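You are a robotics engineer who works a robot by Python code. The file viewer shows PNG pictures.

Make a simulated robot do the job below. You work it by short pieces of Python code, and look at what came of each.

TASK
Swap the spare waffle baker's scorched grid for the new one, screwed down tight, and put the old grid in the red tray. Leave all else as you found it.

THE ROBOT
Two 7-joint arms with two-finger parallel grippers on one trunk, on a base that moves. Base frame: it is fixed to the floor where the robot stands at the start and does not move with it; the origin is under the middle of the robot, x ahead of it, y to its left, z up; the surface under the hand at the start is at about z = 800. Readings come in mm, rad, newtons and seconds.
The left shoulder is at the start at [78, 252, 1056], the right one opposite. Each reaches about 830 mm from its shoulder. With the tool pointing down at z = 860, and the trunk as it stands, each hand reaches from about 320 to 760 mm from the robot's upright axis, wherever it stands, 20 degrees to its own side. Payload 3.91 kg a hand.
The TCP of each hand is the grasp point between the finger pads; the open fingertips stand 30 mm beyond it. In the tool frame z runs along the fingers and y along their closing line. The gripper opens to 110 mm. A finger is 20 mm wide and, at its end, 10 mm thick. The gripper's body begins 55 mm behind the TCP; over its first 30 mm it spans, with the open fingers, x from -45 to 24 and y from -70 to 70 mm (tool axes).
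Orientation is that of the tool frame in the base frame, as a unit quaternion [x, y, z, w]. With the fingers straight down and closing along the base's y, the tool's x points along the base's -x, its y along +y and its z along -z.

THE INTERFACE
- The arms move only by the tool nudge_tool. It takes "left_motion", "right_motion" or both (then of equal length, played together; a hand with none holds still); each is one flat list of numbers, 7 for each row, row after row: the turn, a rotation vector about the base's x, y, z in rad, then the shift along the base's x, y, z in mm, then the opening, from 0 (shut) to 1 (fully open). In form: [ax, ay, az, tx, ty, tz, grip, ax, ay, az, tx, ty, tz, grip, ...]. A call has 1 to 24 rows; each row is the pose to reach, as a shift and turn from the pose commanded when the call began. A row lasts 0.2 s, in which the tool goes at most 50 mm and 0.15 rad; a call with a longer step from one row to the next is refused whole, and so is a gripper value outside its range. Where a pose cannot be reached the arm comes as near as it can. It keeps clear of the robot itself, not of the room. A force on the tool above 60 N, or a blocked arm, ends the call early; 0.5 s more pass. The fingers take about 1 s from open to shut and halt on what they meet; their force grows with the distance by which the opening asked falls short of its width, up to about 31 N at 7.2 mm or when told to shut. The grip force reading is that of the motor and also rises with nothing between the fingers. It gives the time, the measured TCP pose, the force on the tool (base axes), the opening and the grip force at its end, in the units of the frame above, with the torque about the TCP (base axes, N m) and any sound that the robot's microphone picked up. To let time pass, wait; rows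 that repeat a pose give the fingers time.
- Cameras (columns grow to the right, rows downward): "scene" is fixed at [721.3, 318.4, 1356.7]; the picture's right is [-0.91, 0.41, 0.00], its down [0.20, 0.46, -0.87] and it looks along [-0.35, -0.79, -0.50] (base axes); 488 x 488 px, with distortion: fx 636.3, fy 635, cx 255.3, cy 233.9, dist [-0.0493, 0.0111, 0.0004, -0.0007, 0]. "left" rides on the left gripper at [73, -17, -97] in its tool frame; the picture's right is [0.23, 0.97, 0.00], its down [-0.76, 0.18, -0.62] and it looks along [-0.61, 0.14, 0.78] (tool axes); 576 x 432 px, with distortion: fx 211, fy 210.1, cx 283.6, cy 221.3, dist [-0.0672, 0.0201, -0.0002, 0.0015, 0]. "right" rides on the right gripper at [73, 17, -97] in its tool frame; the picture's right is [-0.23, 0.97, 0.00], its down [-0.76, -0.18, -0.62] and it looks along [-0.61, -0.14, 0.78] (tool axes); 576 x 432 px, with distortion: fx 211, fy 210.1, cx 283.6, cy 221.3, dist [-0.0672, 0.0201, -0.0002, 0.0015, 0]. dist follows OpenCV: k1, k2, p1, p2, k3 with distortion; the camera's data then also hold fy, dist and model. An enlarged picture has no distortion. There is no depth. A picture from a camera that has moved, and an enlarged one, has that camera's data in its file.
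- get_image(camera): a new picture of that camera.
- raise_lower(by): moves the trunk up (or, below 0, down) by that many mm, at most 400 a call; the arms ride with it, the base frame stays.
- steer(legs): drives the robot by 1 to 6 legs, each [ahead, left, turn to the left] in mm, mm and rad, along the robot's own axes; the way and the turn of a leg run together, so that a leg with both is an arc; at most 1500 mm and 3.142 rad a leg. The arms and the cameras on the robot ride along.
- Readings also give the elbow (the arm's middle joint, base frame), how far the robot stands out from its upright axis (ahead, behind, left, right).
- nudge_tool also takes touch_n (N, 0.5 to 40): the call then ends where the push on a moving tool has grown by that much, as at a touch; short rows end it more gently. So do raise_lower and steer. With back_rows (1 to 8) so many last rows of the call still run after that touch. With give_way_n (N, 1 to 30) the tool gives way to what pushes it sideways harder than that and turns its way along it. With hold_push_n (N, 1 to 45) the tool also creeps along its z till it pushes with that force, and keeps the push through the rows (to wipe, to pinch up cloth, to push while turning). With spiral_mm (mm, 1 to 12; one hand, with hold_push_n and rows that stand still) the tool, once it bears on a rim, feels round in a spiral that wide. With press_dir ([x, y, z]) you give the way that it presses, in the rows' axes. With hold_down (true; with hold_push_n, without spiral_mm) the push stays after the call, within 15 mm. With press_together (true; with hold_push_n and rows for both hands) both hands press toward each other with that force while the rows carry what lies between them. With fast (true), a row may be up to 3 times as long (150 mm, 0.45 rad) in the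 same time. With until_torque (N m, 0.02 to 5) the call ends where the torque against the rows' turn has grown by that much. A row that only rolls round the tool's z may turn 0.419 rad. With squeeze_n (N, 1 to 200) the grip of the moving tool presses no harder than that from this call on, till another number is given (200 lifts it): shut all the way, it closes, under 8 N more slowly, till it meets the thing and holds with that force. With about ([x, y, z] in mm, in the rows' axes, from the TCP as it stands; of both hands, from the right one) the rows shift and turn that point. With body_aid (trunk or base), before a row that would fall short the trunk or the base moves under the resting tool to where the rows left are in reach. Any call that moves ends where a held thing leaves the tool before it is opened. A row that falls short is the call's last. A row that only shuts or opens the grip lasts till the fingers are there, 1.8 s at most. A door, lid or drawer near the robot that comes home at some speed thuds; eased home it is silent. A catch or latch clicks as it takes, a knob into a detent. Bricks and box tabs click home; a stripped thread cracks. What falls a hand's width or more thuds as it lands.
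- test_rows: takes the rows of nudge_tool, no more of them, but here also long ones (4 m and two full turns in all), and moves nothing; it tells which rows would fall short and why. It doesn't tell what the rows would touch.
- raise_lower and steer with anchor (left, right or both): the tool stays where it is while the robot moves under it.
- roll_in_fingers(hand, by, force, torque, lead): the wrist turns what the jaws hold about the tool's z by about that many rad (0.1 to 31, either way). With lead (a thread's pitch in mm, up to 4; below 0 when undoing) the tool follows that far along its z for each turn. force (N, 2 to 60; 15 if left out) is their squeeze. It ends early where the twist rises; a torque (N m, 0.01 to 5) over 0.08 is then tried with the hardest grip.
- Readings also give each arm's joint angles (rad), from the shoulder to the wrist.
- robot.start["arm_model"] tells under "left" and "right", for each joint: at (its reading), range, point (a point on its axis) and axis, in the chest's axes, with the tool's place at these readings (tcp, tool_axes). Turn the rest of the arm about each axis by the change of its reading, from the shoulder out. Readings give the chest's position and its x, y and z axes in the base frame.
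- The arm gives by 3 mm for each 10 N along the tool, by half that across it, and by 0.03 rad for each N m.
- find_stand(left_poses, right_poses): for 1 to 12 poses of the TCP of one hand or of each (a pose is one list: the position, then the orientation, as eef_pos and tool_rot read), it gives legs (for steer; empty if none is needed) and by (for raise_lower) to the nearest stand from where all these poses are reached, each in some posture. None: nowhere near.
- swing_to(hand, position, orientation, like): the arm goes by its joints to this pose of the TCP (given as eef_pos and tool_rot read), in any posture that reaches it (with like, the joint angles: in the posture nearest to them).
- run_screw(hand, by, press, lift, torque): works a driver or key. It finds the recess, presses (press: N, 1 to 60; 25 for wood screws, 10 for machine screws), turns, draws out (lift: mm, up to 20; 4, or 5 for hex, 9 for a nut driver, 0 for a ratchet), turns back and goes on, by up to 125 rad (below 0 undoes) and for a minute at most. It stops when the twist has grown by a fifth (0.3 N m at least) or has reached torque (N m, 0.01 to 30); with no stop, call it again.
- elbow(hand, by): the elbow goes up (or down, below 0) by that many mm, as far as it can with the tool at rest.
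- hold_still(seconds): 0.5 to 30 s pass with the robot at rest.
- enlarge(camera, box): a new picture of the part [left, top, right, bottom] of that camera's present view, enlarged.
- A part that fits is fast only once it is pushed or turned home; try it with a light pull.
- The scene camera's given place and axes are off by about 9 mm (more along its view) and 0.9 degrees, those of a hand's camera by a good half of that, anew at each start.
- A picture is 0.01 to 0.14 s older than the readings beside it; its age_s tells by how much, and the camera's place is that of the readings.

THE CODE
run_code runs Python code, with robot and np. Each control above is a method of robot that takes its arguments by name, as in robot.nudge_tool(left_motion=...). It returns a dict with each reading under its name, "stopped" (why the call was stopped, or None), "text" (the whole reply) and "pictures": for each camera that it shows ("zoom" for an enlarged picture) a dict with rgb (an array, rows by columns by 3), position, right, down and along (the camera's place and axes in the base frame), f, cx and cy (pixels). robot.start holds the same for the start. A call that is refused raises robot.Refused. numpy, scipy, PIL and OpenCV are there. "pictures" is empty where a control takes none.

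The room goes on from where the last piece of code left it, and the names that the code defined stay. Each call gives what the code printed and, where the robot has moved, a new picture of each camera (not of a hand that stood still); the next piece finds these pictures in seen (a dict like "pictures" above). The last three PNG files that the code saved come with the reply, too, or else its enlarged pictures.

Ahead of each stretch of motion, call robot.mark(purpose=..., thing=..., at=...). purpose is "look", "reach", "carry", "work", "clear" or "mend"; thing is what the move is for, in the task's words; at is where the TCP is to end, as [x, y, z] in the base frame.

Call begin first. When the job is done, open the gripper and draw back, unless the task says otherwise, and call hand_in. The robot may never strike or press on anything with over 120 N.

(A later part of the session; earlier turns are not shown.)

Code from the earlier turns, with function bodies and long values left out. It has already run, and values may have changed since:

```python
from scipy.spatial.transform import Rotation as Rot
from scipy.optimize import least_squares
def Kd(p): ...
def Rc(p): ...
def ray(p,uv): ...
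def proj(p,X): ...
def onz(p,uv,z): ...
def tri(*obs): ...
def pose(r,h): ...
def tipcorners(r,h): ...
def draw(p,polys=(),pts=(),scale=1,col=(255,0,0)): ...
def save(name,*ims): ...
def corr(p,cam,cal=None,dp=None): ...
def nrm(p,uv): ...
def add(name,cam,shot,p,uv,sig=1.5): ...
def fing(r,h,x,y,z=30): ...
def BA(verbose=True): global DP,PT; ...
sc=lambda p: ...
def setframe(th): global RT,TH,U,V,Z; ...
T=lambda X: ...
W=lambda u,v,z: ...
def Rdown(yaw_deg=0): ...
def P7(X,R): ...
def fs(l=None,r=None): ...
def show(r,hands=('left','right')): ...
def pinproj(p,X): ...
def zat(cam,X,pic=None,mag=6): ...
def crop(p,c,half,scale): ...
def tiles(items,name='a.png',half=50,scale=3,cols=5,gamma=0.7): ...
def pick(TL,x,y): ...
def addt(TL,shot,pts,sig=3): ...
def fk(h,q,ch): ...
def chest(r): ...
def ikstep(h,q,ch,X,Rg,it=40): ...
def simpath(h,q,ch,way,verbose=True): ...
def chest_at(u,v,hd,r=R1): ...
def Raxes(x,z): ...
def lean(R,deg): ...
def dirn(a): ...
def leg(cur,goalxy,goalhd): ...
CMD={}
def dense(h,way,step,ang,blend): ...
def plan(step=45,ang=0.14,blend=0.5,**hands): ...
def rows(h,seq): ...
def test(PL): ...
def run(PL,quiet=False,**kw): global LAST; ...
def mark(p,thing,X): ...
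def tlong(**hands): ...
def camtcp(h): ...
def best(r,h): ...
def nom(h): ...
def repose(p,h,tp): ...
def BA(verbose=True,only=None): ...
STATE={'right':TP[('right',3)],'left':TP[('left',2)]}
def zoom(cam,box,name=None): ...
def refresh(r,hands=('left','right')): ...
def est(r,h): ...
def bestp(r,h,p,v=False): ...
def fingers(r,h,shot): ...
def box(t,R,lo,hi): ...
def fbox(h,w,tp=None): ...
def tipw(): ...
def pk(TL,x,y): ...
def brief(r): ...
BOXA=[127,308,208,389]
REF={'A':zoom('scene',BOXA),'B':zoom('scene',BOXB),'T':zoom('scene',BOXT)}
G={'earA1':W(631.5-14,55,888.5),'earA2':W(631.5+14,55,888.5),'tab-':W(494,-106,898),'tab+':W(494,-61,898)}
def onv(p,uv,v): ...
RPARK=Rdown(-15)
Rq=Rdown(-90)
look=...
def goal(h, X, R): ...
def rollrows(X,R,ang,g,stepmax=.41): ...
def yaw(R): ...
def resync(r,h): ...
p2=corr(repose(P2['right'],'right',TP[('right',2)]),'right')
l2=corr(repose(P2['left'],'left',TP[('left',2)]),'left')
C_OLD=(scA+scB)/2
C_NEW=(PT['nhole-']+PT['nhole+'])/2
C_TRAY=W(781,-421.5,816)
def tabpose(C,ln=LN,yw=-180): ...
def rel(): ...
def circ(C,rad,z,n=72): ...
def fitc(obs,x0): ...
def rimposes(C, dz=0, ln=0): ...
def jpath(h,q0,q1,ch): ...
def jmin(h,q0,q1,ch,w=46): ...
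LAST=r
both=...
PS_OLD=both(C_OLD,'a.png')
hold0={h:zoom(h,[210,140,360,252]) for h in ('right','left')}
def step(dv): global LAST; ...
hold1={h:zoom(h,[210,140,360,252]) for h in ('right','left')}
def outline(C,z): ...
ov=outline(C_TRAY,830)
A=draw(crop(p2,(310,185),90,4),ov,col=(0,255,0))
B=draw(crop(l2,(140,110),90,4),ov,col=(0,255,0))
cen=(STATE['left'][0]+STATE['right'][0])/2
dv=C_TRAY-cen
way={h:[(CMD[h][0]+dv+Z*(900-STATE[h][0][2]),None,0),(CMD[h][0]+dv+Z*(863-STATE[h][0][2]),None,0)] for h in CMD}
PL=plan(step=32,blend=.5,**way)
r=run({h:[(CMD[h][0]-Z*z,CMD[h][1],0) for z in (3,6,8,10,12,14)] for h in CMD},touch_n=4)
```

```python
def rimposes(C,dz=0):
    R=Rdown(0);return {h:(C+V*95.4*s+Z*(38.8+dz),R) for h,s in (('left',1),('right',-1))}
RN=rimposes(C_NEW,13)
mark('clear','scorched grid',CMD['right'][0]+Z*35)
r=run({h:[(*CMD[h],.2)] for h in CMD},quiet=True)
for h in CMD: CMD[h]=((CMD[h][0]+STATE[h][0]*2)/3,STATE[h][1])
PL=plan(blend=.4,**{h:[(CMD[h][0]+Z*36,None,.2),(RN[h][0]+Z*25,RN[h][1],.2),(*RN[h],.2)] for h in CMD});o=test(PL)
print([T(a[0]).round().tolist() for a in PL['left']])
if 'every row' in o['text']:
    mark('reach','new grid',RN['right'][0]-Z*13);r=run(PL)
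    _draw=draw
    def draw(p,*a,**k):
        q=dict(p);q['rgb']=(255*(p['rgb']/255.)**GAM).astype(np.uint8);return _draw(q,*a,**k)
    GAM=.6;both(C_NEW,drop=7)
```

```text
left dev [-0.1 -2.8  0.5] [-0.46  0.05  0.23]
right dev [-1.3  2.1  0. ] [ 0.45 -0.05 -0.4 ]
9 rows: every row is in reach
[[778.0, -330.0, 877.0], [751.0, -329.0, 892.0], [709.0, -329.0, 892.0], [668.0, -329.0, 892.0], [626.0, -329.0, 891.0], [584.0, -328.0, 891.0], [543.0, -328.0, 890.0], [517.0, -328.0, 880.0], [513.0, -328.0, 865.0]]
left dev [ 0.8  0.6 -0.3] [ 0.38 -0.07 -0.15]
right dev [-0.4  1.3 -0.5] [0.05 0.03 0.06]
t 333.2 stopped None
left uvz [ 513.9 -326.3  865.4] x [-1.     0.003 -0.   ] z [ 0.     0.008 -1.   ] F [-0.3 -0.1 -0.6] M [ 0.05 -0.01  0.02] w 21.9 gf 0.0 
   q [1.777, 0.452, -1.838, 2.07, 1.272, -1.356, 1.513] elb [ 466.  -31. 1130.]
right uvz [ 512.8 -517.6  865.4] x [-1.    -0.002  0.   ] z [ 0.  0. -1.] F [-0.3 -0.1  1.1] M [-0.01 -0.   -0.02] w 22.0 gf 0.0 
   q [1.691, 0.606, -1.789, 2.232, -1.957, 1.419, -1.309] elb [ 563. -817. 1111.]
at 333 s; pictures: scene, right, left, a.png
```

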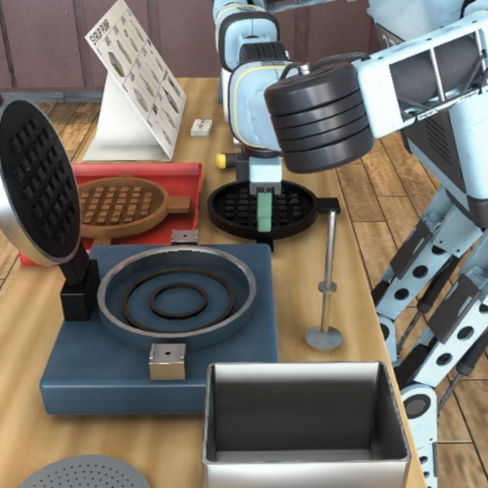

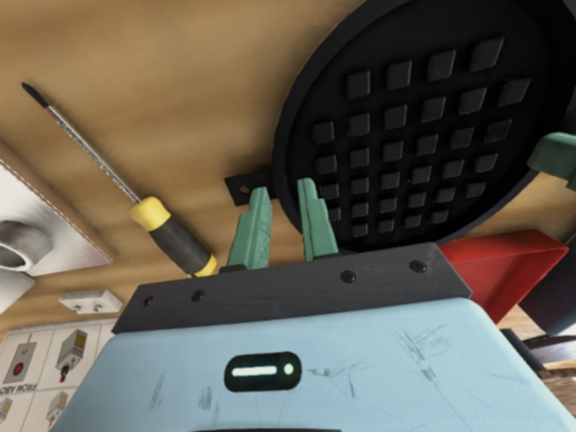

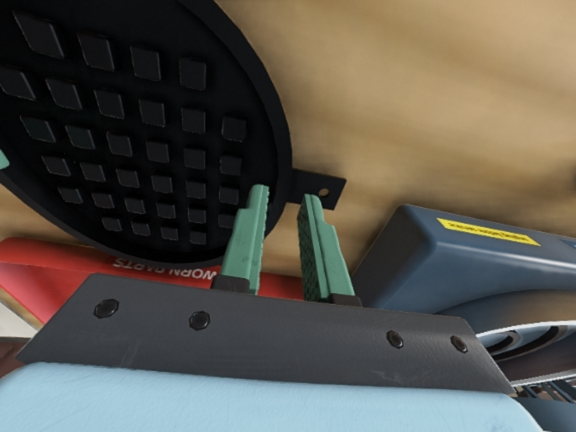

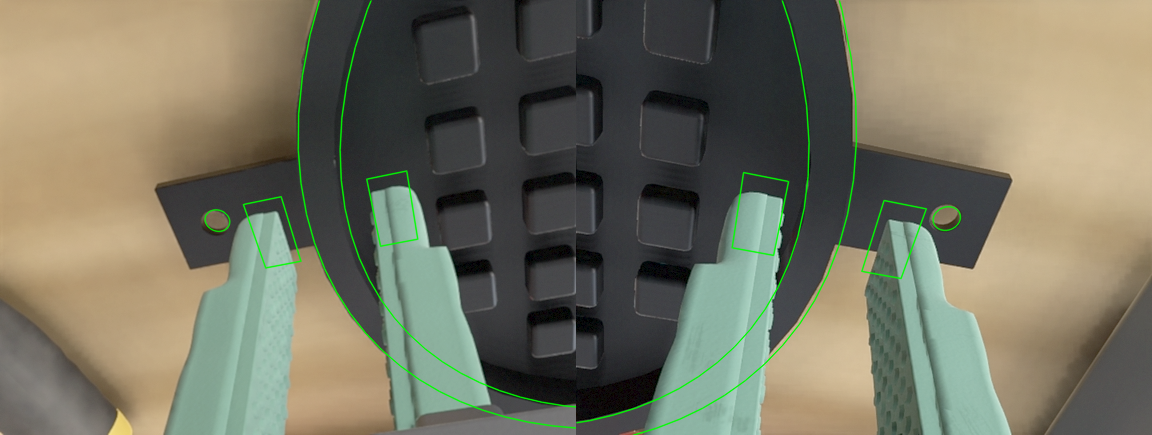

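```python
RG=rimposes(C_NEW,-1.2);GO={h:((goal(h,*RG[h])[0]*2+RG[h][0])/3,RG[h][1]) for h in RG}
PL=plan(step=8,**{h:[(*GO[h],.2)] for h in GO})
for h in PL: PL[h]+=[(*GO[h],0)]
r=run(PL);hold0={h:zoom(h,[210,140,360,252]) for h in ('right','left')};GRAB={h:STATE[h] for h in GO}
assert all(7<r[h+'_grip_width']<13 for h in GO)
dv=W(631.6,-363,0)-C_NEW;dv[2]=112
PL=plan(step=32,blend=.5,**{h:[(GO[h][0]+Z*55,None,0),(GO[h][0]+dv,None,0)] for h in GO})
for h in PL: PL[h]=[(GO[h][0]+Z*5,GO[h][1],0)]+PL[h]
o=test(PL)
if 'every row' in o['text']:
    mark('carry','new grid to the baker',rimposes(C_OLD)['right'][0]);r=run(PL)
    hold1={h:zoom(h,[210,140,360,252]) for h in ('right','left')}
    save('a.png',draw(hold0['right']),draw(hold1['right']));save('b.png',draw(hold0['left']),draw(hold1['left']))
```

```text
left dev [1.4 0.7 1.2] [ 0.04 -0.19 -0.49]
right dev [-1.1  0.3  1.2] [-0.04 -0.15  0.01]
t 334.5 stopped None
left uvz [ 514.1 -327.4  852.2] x [-1.     0.01  -0.004] z [ 0.004  0.001 -1.   ] F [0.4 0.7 4.6] M [ 0.03  0.01 -0.3 ] w 9.0 gf 31.1 
   q [1.752, 0.45, -1.85, 2.053, 1.244, -1.339, 1.501] elb [ 468.  -33. 1120.]
right uvz [ 512.4 -519.5  851.7] x [-1.    -0.    -0.002] z [ 0.002 -0.002 -1.   ] F [ 0.3 -0.3  8.6] M [-0.   -0.02 -0.08] w 9.0 gf 31.0 
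   q [1.67, 0.607, -1.805, 2.217, -1.986, 1.407, -1.314] elb [ 562. -817. 1103.]
9 rows: every row is in reach
left dev [ 1.2 -0.1  1. ] [ 0.34 -0.04 -0.34]
right dev [ 0.1  1.2 -1. ] [-0.14 -0.08  0.17]
t 336.9 stopped None
left uvz [ 633.4 -267.9  963.9] x [-1.     0.008 -0.001] z [ 0.001  0.006 -1.   ] F [-1.   2.6 -3.8] M [ 0.07 -0.05 -0.38] w 8.9 gf 31.3 
   q [1.948, 0.518, -1.689, 1.756, 1.555, -1.463, 1.075] elb [ 460.  -15. 1191.]
right uvz [ 632.1 -457.5  962.4] x [-1.    -0.002 -0.002] z [ 0.002 -0.002 -1.   ] F [ 1.3 -2.7 -2.3] M [-0.01 -0.    0.04] w 9.0 gf 31.0 
   q [1.869, 0.447, -1.599, 1.813, -1.648, 1.532, -1.62] elb [ 588. -763. 1169.]
at 337 s; pictures: scene, right, left, a.png, b.png
```

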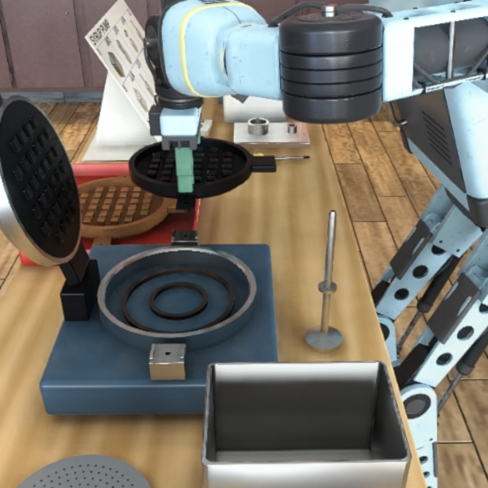

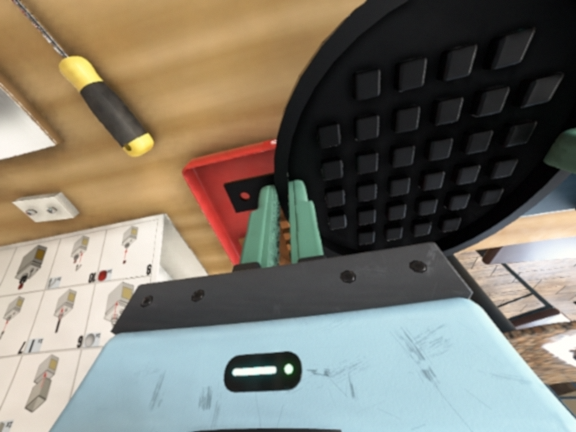

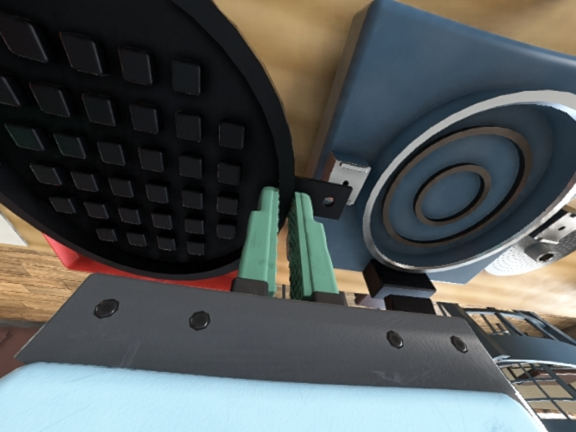

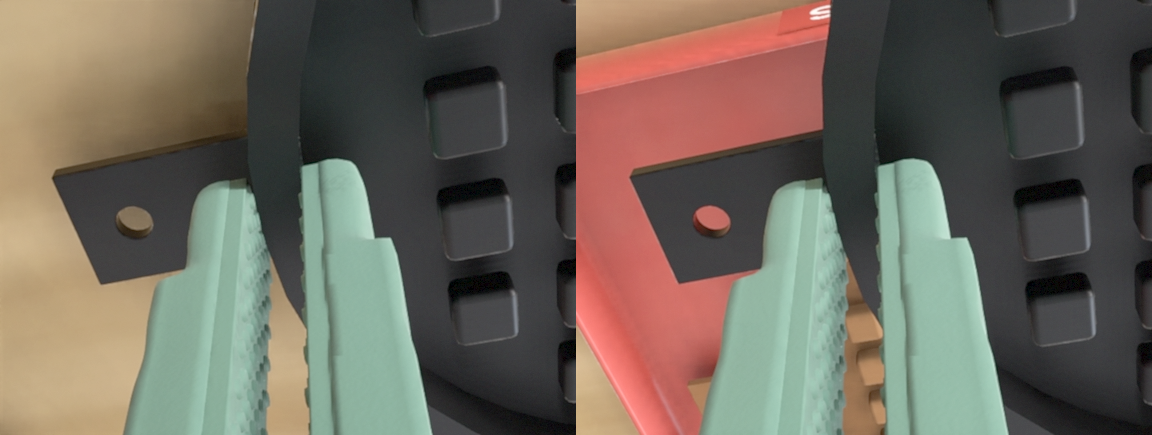

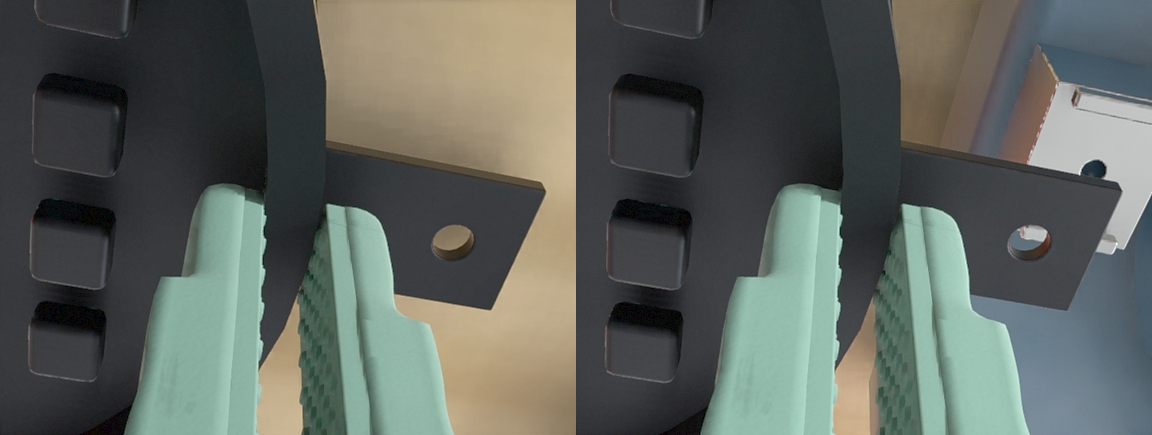

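```python
r=step(V*283)
POST={'left':W(631.45,44.2,884.4),'right':W(631.8,-211.4,884.4)}
def earz(h): return STATE[h][0][2]-38.8
def earguess(h): X=STATE[h][0]+V*32.4*(1 if h=='left' else -1);X[2]=earz(h);return X
TL=tiles([('ear','right',earguess('right')),('post','right',POST['right']),('ear','left',earguess('left')),('post','left',POST['left']),('ear','scene',earguess('left')),('post','scene',POST['left'])],'a.png',half=60,scale=3,cols=3,gamma=.55)
```

```text
['t: 340.0']
t 340.0 stopped None
left uvz [633.   12.8 965.1] x [-1.     0.008  0.001] z [-0.001  0.006 -1.   ] F [-2.1  1.3 -3.8] M [ 0.03 -0.01 -0.36] w 8.9 gf 31.2 
   q [1.948, 0.52, -1.689, 1.754, 1.557, -1.463, 1.075] elb [ 464.  271. 1189.]
right uvz [ 633.  -177.3  960.4] x [-1.    -0.002 -0.002] z [ 0.002  0.    -1.   ] F [ 1.5 -2.  -2.5] M [ 0.05 -0.04  0.05] w 9.0 gf 31.1 
   q [1.868, 0.447, -1.599, 1.813, -1.648, 1.531, -1.618] elb [ 588. -484. 1170.]
[-14.8, -486.8, -0.236] [94.8, -224.2, -0.237] [  1.261 284.551   0.   ]
left dev [ 0.5 -3.4  1.2]
right dev [-0.4 -2.3 -1.7]
at 340 s; pictures: scene, right, left, a.png
```

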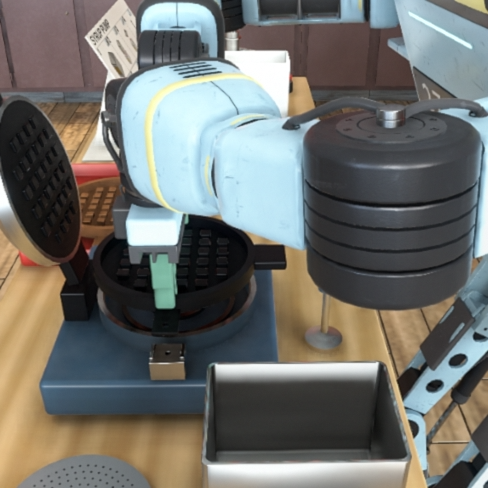

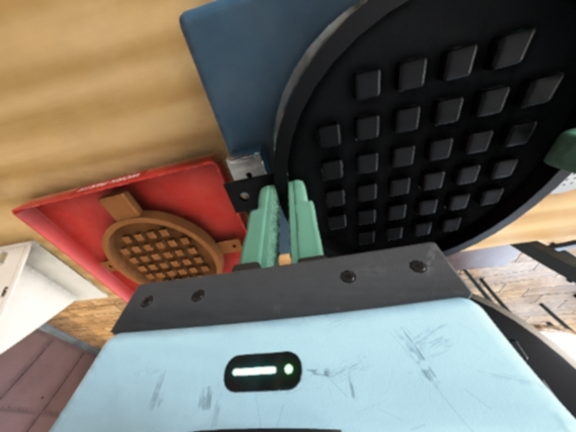

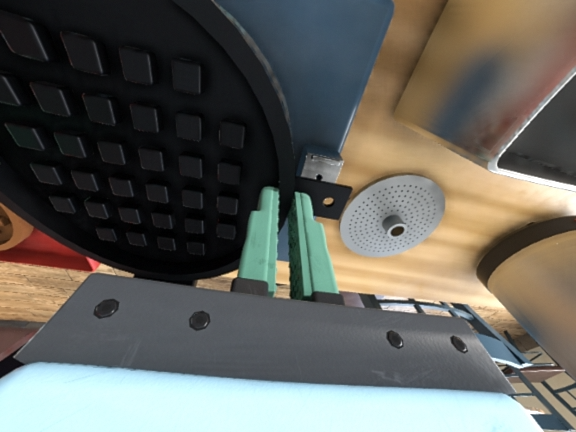

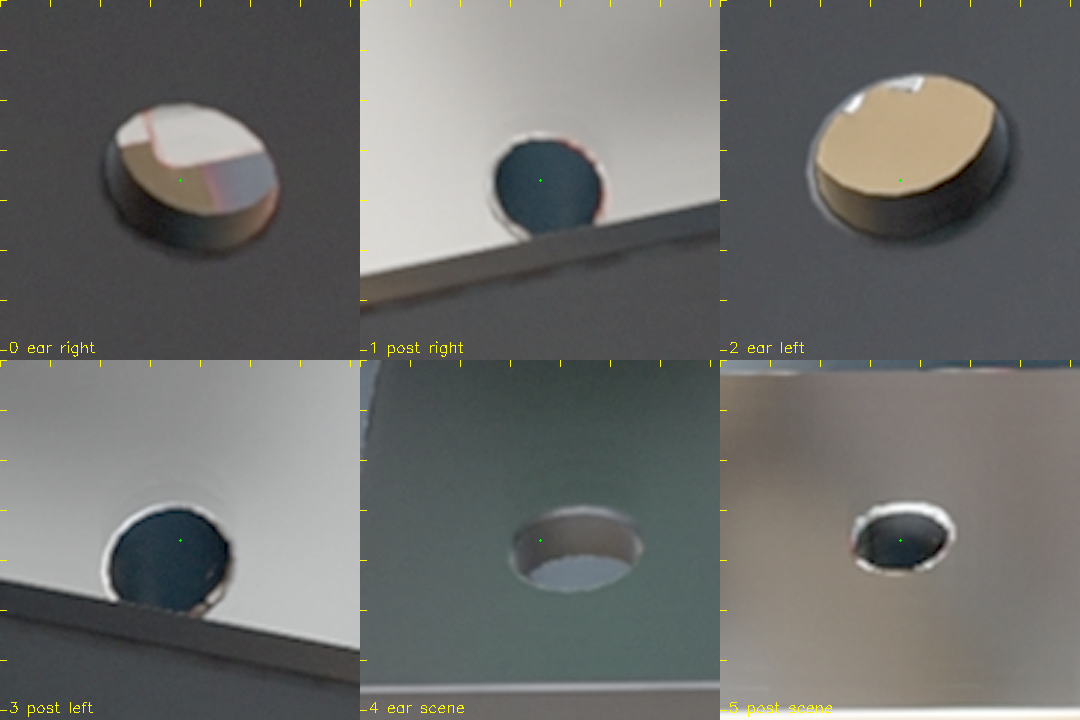

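```python
eR=onz(*pk(TL,190,179),earz('right'));pR=onz(*pk(TL,548,187),884.4)
eL,e=tri(pk(TL,908,157),pk(TL,576,549));pL,e2=tri(pk(TL,168,562),pk(TL,903,538))
print(T(eR),T(pR),T(eL),e,T(pL),e2,earz('left'))
off={'right':pR-eR,'left':pL-eL};print({h:T(off[h]) for h in off})
EAR={h:STATE[h][1].T@(X-STATE[h][0]) for h,X in (('right',eR),('left',eL))};print(EAR)
dvm=(off['right']@V+off['left']@V)/2
tg={h:CMD[h][0]+U*(off[h]@U)+V*dvm+Z*(off[h][2]+4.2+6.5) for h in off}
PL=plan(step=12,**{h:[(tg[h],None,0)] for h in tg})
r=run(PL,touch_n=6)
def ears(name='a.png'):
    global TL
    TL=tiles([('B','right',POST['right']+Z*5),('A','left',POST['left']+Z*5),('A','scene',POST['left']+Z*5)],name,half=210,scale=1,cols=3,gamma=.55)
ears()
```

```text
[ 632.624 -209.671  922.728] [ 632.141 -211.2    884.4  ] [631.531  44.873 925.239] [0.5, 0.5] [631.896  43.907 884.725] [0.5, 0.5] 925.4629272624873
{'right': array([ -0.483,  -1.53 , -38.328]), 'left': array([  0.365,  -0.966, -40.513])}
{'right': array([  0.186, -31.916,  38.839]), 'left': array([ 1.763, 32.209, 39.214])}
right dev [-0.5 -1.4 -2.3] [-0.12 -0.12  0.09]
left dev [-0.9 -1.9  0.1] [ 0.12  0.1  -0.2 ]
t 341.7 stopped None
right uvz [ 633.1 -178.3  933.5] x [-1.    -0.    -0.002] z [ 0.002 -0.002 -1.   ] F [ 2.3  1.6 -3.4] M [-0.07 -0.04 -0.06] w 9.0 gf 31.6 
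   q [1.822, 0.447, -1.63, 1.806, -1.7, 1.492, -1.62] elb [ 586. -481. 1153.]
left uvz [632.3  13.2 933.2] x [-1.     0.006  0.002] z [-0.002  0.002 -1.   ] F [-2.2 -1.5 -2.4] M [-0.13  0.05 -0.37] w 9.0 gf 30.8 
   q [1.894, 0.51, -1.71, 1.737, 1.506, -1.421, 1.073] elb [ 463.  267. 1169.]
at 342 s; pictures: scene, right, left, a.png
```

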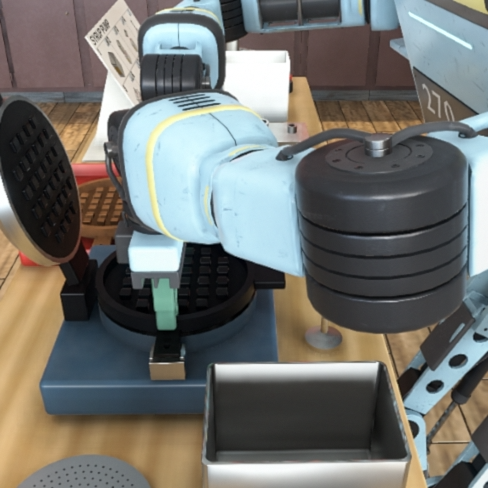

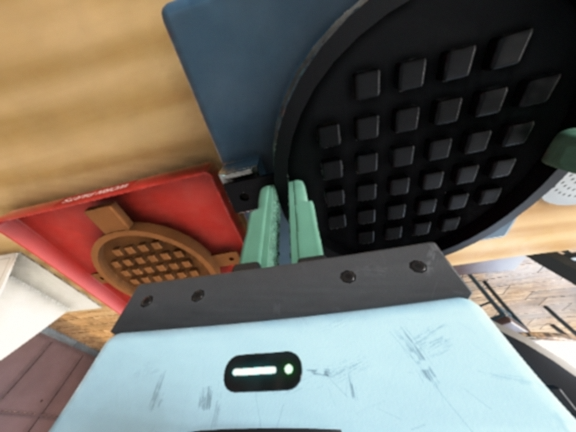

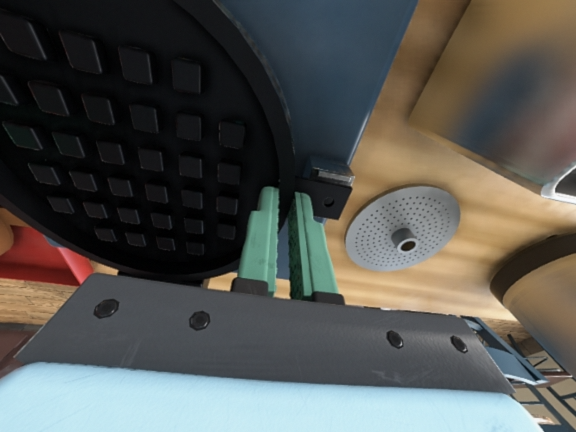

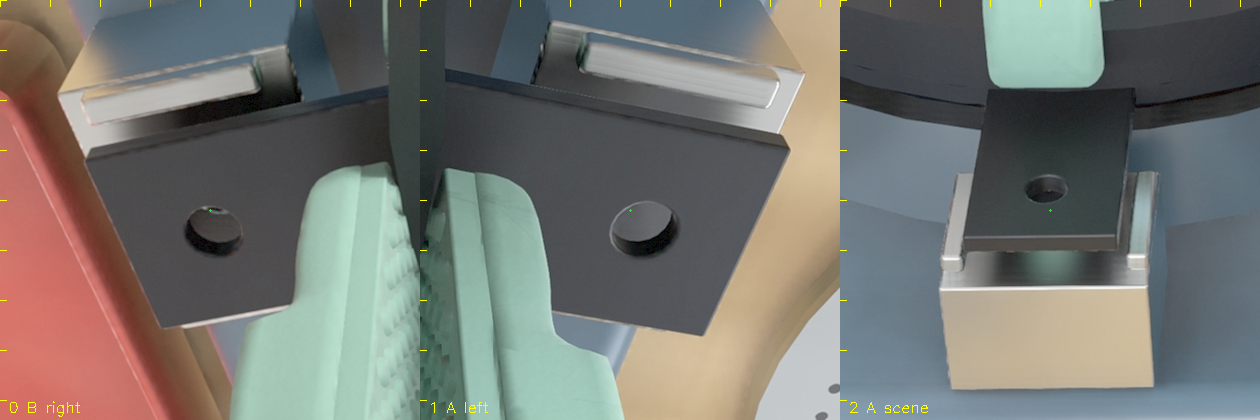

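```python
hA,e=tri(pk(TL,644,228),pk(TL,1046,189));cA,e2=tri(pk(TL,803,72),pk(TL,1148,287));print(T(hA),T(cA),T(G['post1']),e,e2)
print('A hole rel',T(hA-cA+G['post1']-POST['left']))
for z in (894,894.7):
    hB=onz(*pk(TL,214,231),z);cB=onz(*pk(TL,59,93),884.3);print(z,T(hB),T(cB),'B hole rel',T(hB-cB)-np.array([18.6,15.3,0]))
print(earz('right'),earz('left'))
```

```text
[631.336  44.754 894.508] [612.24   59.781 884.218] [612.936  59.518 884.283] [0.5, 0.5] [0.3, 0.3]
A hole rel [ 0.581  0.291 10.172]
894 [ 632.526 -210.381  894.   ] [ 613.168 -226.706  884.3  ] B hole rel [0.758 1.024 9.7  ]
894.7 [ 632.134 -210.135  894.7  ] [ 613.168 -226.706  884.3  ] B hole rel [ 0.366  1.271 10.4  ]
894.4720816623424 894.5771296484628
at 342 s; pictures: none, as the robot has not moved
```

```python
dd=-U*.5-V*.7
r=run({h:[(CMD[h][0]+dd-Z*z,CMD[h][1],0) for z in (1,3,5,6.5,8,9)] for h in CMD},touch_n=7)
ears();za=zoom('scene',BOXA);save('b.png',draw(REF['A0']),draw(za))
```

```text
left dev [-1.1 -2.4  3.6] [ 0.18  0.1  -0.22]
right dev [-0.4 -0.6  1.8] [-0.22 -0.11  0.25]
!! ['t: 343.8', "left joints allow a turn about the tool's z of: [4.014, -1.92]", "right joints allow a turn about the tool's z of: [4.712, -1.396]", "stopped in row 6 (right hand): the force on the tool changed by as much as was asked; the commanded pose now lies on the row's line, as far along as the tool got"]
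t 343.8 stopped stopped in row 6 (right hand): the force on the tool changed by as much as was asked; the commanded pose now lies on the row's line, as far along as the tool got
left uvz [631.   11.4 927.9] x [-1.     0.008  0.001] z [-0.001  0.004 -1.   ] F [ 0.9  0.2 -1.7] M [-0.01  0.04 -0.31] w 9.0 gf 31.3 
   q [1.883, 0.508, -1.712, 1.737, 1.496, -1.415, 1.079] elb [ 461.  266. 1168.]
right uvz [ 631.3 -177.8  928.2] x [-1.    -0.004 -0.001] z [ 0.001 -0.004 -1.   ] F [ 2.2  0.2 -2.7] M [ 0.05 -0.03  0.01] w 9.0 gf 30.9 
   q [1.815, 0.447, -1.634, 1.803, -1.709, 1.487, -1.623] elb [ 586. -483. 1150.]
at 344 s; pictures: scene, right, left, a.png, b.png
```

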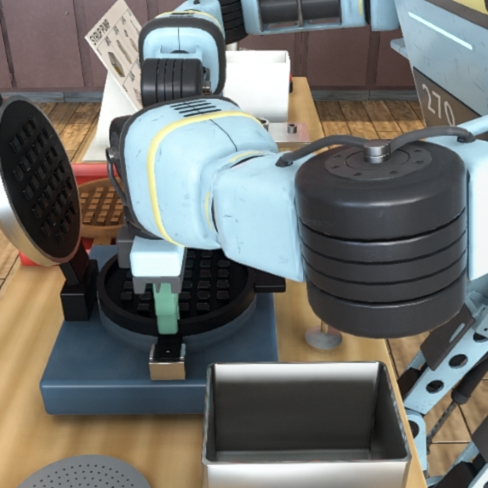

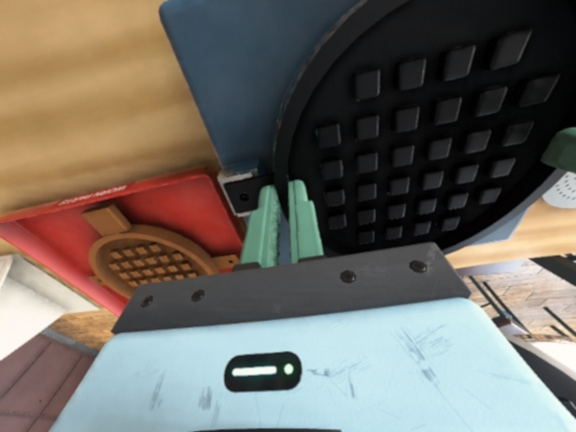

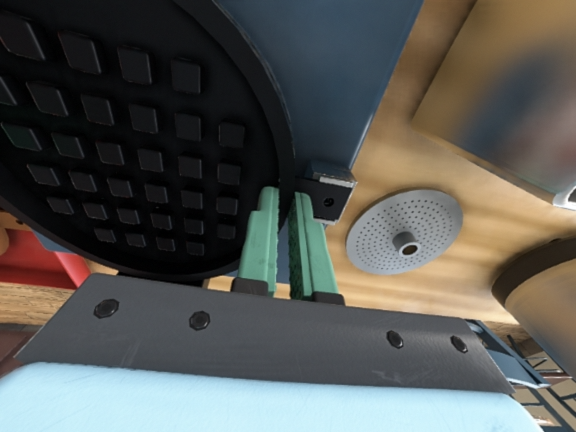

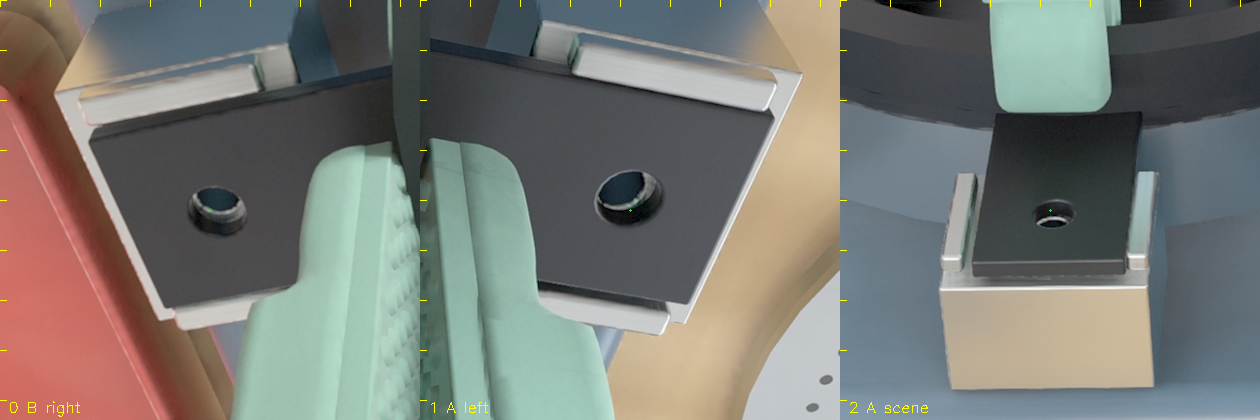

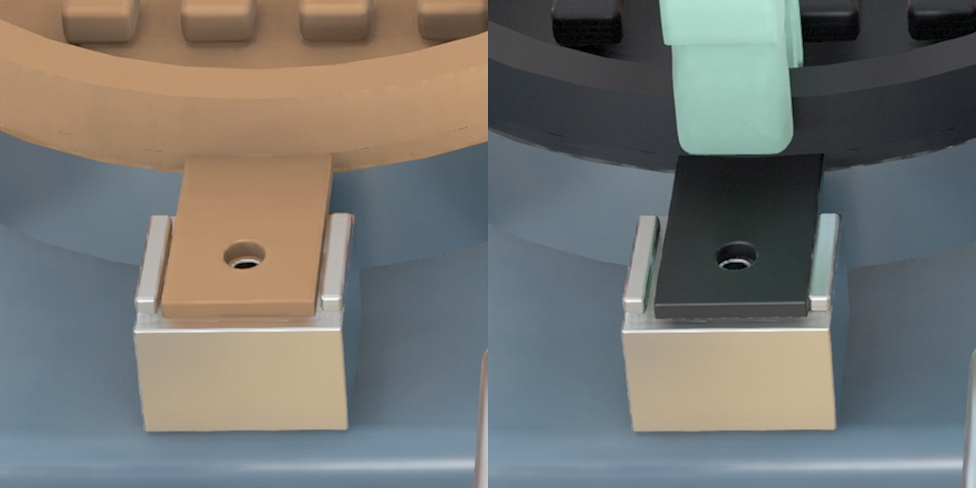

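```python
def holes(name='a.png'):
    global TL
    TL=tiles([('B','right',POST['right']+Z*3),('A','left',POST['left']+Z*3),('A','scene',POST['left']+Z*3)],name,half=50,scale=5,cols=3,gamma=.45)
hB=onz(*pk(TL,217,210),888.7);cB=onz(*pk(TL,54,93),884.3);print('B',T(hB-cB)-np.array([18.6,15.3,0]))
hA,e=tri(pk(TL,629,197),pk(TL,1054,213));cA,e2=tri(pk(TL,801,73),pk(TL,1148,287));print('A',T(hA-cA+G['post1']-POST['left']))
p=PS_OLD['right'];print('old B',T(onz(p,(209,213),888.6)-onz(p,(133,156),884.3))-np.array([18.6,15.3,0]))
holes()
```

```text
B [0.354 1.038 4.4  ]
A [-0.417 -0.102  4.136]
old B [-0.408 -0.289  4.3  ]
at 344 s; pictures: a.png
```

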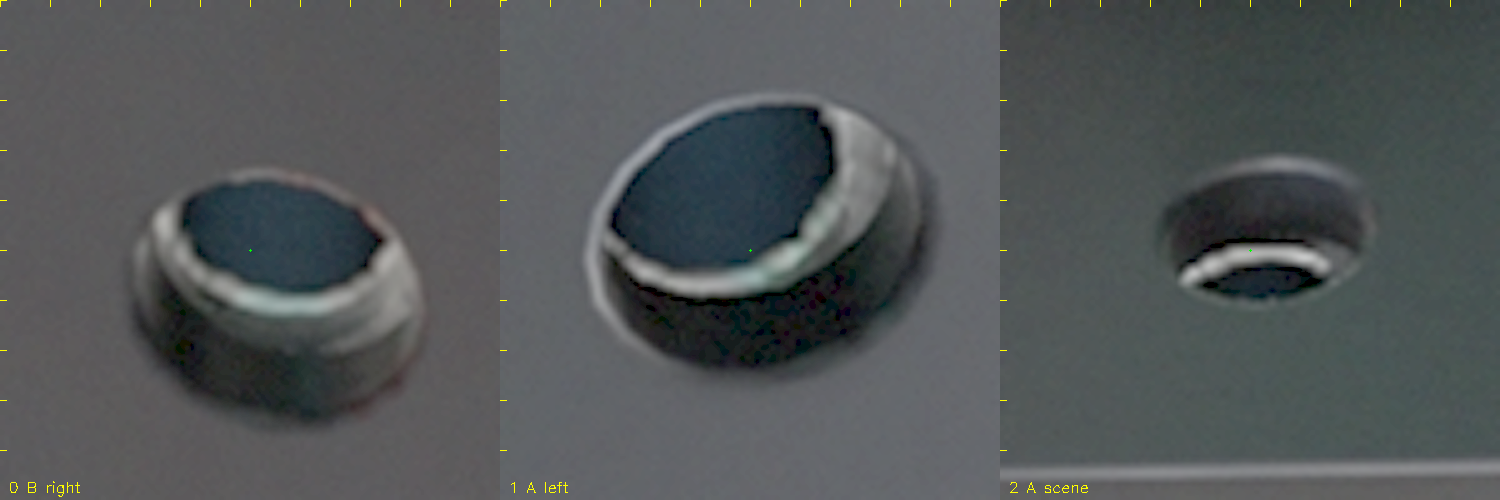

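```python
def cfit(pts,z,rad=None):
    P=np.array([T(onz(*pk(TL,*q),z))[:2] for q in pts])
    s=least_squares(lambda x:np.linalg.norm(P-x[:2],axis=1)-(rad or x[2]),[*P.mean(0),3]);return s.x
pb=cfit([(183,222),(200,255),(235,282),(290,293),(340,282),(370,262),(385,238)],884.4);eb=cfit([(133,270),(160,200),(260,168),(360,200),(420,300),(400,385),(300,425),(190,390)],888.5)
pa=cfit([(612,225),(650,255),(705,268),(765,255),(810,215),(833,165),(822,112)],884.4);ea=cfit([(590,260),(640,150),(780,95),(890,130),(930,210),(870,325),(730,372),(625,335)],888.5)
ebb=cfit([(158,250),(205,315),(260,347),(330,352),(400,322)],884.5);eab=cfit([(612,262),(700,298),(790,283),(860,230),(893,160)],884.5)
print('B',pb,eb,eb-pb,ebb-pb);print('A',pa,ea,ea-pa,eab-pa)
```

```text
B [ 632.103 -211.122    2.894] [ 632.66  -210.799    4.003] [0.557 0.323 1.109] [0.979 0.047 0.931]
A [631.032  43.642   2.854] [630.317  43.735   3.98 ] [-0.715  0.094  1.126] [-0.251  0.345  1.01 ]
at 344 s; pictures: none, as the robot has not moved
```

```python
r=run({'left':[(CMD['left'][0]+U*.8-V*.2-Z*.5,CMD['left'][1],0)],'right':[(CMD['right'][0]-U*.8-V*.2-Z*.5,CMD['right'][1],0)]})
holes();za=zoom('scene',BOXA);save('b.png',draw(REF['A0'])[180:350],draw(za)[180:350])
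```

```text
left dev [-0.5 -0.4  0.5] [-0.09 -0.02 -0.14]
right dev [ 0.3 -0.2  0.4] [ 0.12 -0.02 -0.22]
t 344.1 stopped None
left uvz [631.2  11.  927.9] x [-1.     0.008  0.   ] z [-0.     0.002 -1.   ] F [-3.  -0.7  0.3] M [-0.02  0.09 -0.39] w 8.9 gf 31.3 
   q [1.881, 0.506, -1.712, 1.733, 1.496, -1.415, 1.073] elb [ 461.  266. 1168.]
right uvz [ 630.9 -178.2  928.2] x [-1.     0.001 -0.002] z [ 0.002  0.    -1.   ] F [ 2.   1.5 -3.6] M [ 0.06 -0.01 -0.08] w 9.0 gf 31.1 
   q [1.813, 0.449, -1.634, 1.805, -1.709, 1.485, -1.62] elb [ 585. -484. 1150.]
at 344 s; pictures: scene, a.png, b.png
```

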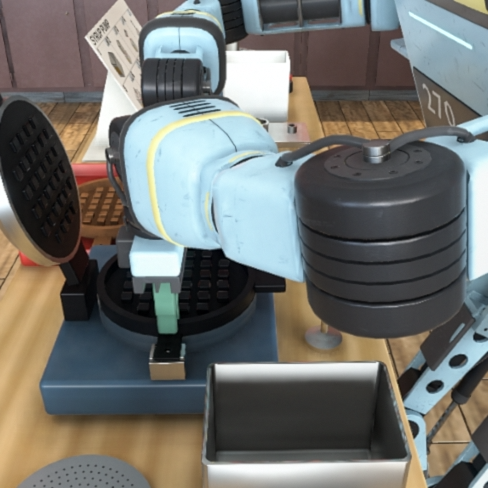

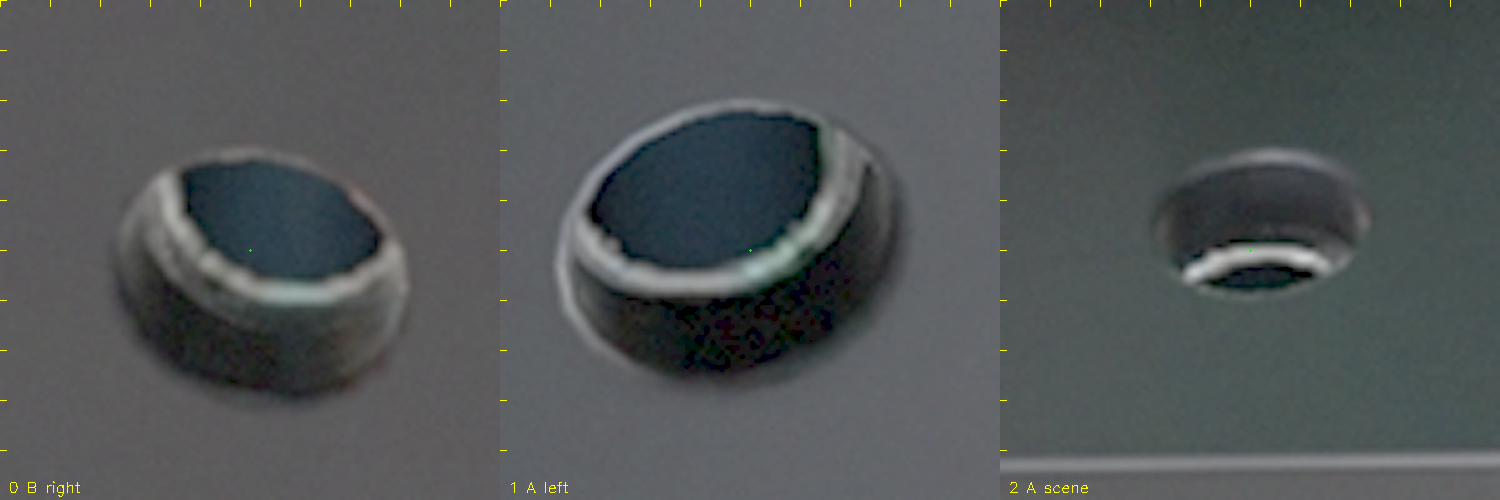

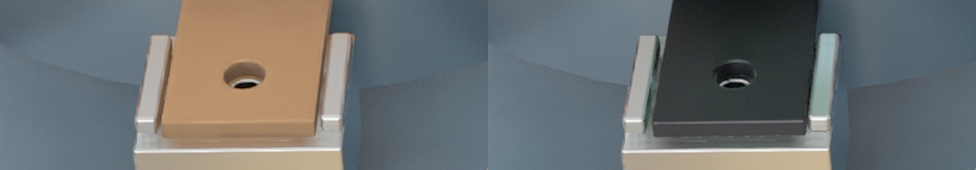

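```python
mark('clear','new grid',CMD['right'][0]+Z*35)
r=run({h:[(*CMD[h],.2)] for h in CMD})
holes();za=zoom('scene',BOXA);save('b.png',draw(REF['A0'])[180:350],draw(za)[180:350])
```

```text
left dev [-0.5 -0.1  1.2] [-0.12  0.07 -0.3 ]
right dev [-1.1 -0.5  0.2] [ 0.12 -0.02 -0.16]
t 345.6 stopped None
left uvz [631.1  10.9 928.2] x [-1.     0.012  0.002] z [-0.002  0.002 -1.   ] F [0.2 1.1 1. ] M [0.01 0.   0.01] w 22.0 gf 0.0 
   q [1.881, 0.508, -1.71, 1.733, 1.497, -1.415, 1.07] elb [ 461.  266. 1168.]
right uvz [ 629.7 -178.8  927.8] x [-1.    -0.    -0.002] z [ 0.002 -0.002 -1.   ] F [ 0.2 -0.7  0.6] M [0.01 0.01 0.  ] w 21.8 gf 0.4 
   q [1.813, 0.45, -1.634, 1.81, -1.71, 1.485, -1.616] elb [ 586. -484. 1151.]
at 346 s; pictures: scene, right, left, a.png, b.png
```

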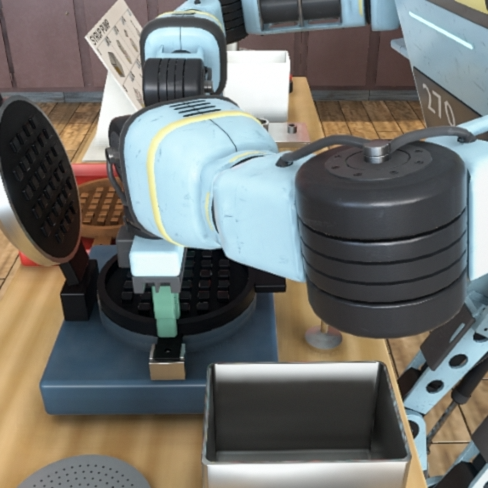

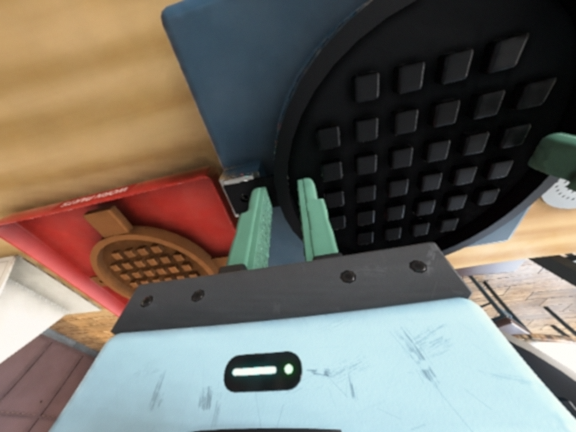

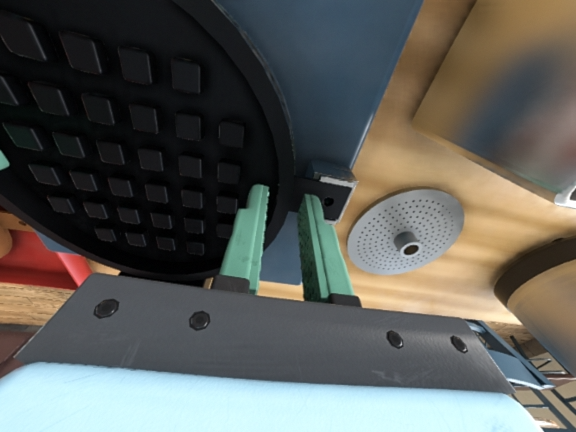

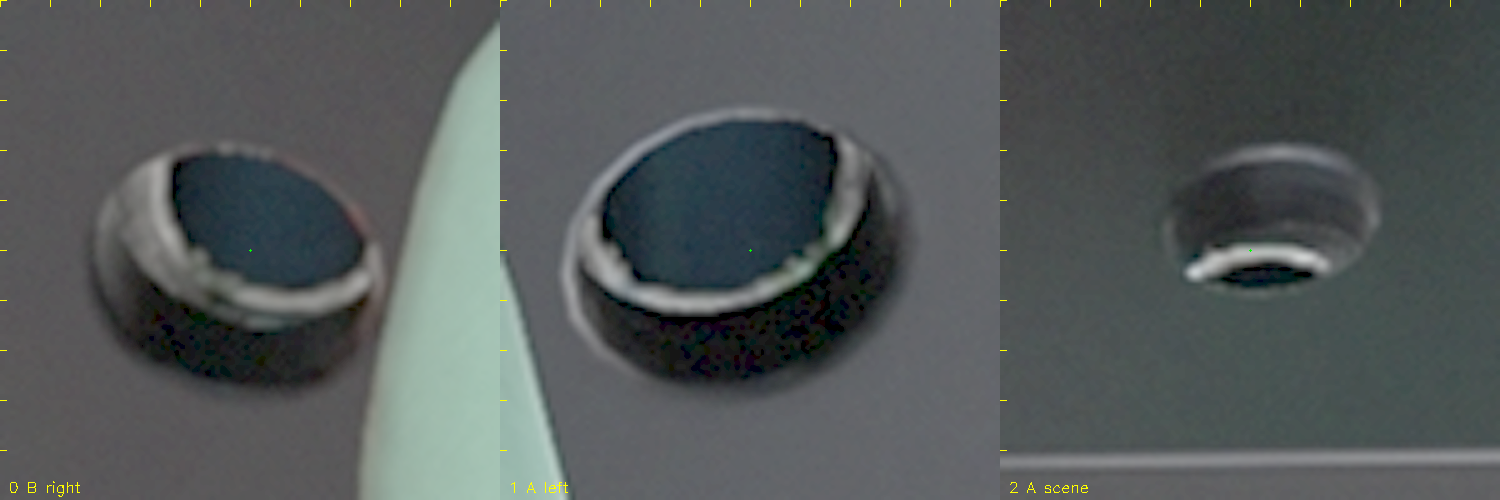

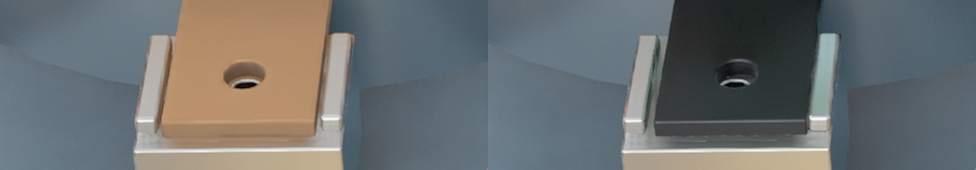

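```python
pb=cfit([(175,165),(172,200),(190,245),(230,278),(290,290),(340,275),(365,250)],884.4,2.9);eb=cfit([(95,245),(120,180),(225,143),(330,180),(385,275),(360,350),(265,388),(140,345)],888.5)
pa=cfit([(602,215),(625,262),(690,288),(760,277),(815,238),(840,180),(833,135)],884.4,2.9);ea=cfit([(565,280),(615,165),(750,108),(865,140),(908,225),(850,340),(710,392),(600,352)],888.5)
ebb=cfit([(120,225),(160,288),(220,322),(290,327),(360,300)],884.5,3.85);eab=cfit([(580,265),(630,303),(700,315),(790,292),(850,235),(868,175)],884.5,3.85)
print('B',pb,eb,eb-pb,ebb-pb);print('A',pa,ea,ea-pa,eab-pa)
print(T(onz(*pk(TL,1273,219),888.6)-onz(sc(REF['A0']),(244,255),888.6)))
```

```text
B [ 631.994 -211.218    3.   ] [ 631.525 -211.437    3.907] [-0.469 -0.219  0.907] [ 0.165 -0.594  0.   ]
A [631.583  43.931   3.   ] [630.92   43.357   4.058] [-0.663 -0.574  1.058] [-0.161 -0.254  0.   ]
[-0.942 -0.445  0.   ]
at 346 s; pictures: none, as the robot has not moved
```

```python
XPARK=W(410,285,1085);S2=W(648.3,-828,819.8);S1=W(645.2,-863.6,819.8)
Xa=S2+Z*(30+5)
PL=plan(step=48,blend=.4,left=[(CMD['left'][0]+Z*85,None,.2),(XPARK,RPARK,.55)],right=[(CMD['right'][0]+Z*40,None,.2),(Xa+Z*55,Rq,.19),(Xa,Rq,.19)]);o=test(PL)
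print([T(a[0]).round().tolist() for a in PL['left']][:9]);print([T(a[0]).round().tolist() for a in PL['right']][:4])
if 'every row' in o['text']:
    mark('reach','screw in the block',Xa-Z*11);r=run(PL)
    GAM=1;look(S2,pts=[S1]);TL=tiles([('s',c,S2) for c in ('scene','right')],'b.png',half=80,scale=3,gamma=.9)
```

```text
17 rows: every row is in reach
[[632.0, 11.0, 943.0], [632.0, 11.0, 971.0], [630.0, 13.0, 997.0], [621.0, 25.0, 1014.0], [605.0, 44.0, 1021.0], [588.0, 65.0, 1027.0], [571.0, 87.0, 1032.0], [554.0, 108.0, 1038.0], [536.0, 129.0, 1044.0]]
[[631.0, -181.0, 951.0], [632.0, -212.0, 965.0], [633.0, -258.0, 961.0], [634.0, -305.0, 957.0]]
left dev [0.4 0.5 0.2] [ 0.22 -0.1   0.22]
right dev [-1.9  0.6 -0.2] [ 0.04 -0.05  0.14]
t 349.3 stopped None
left uvz [ 410.9  286.2 1084.5] x [-0.967  0.255 -0.001] z [ 0.002  0.004 -1.   ] F [-0.1  1.1  0.2] M [-0.01  0.03  0.01] w 60.8 gf 0.1 
   q [2.154, 1.628, -1.463, 2.307, 1.778, -1.817, 0.291] elb [ 145.  415. 1193.]
right uvz [ 646.7 -827.7  854.9] x [-0.001  1.     0.   ] z [ 0.  0. -1.] F [ 0.2 -0.1  0.1] M [-0.02  0.04  0.  ] w 21.8 gf 0.1 
   q [1.66, 1.435, -1.754, 1.058, -1.367, 1.154, -1.836] elb [ 382. -724. 1161.]
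at 349 s; pictures: scene, right, left, a.png, b.png
```

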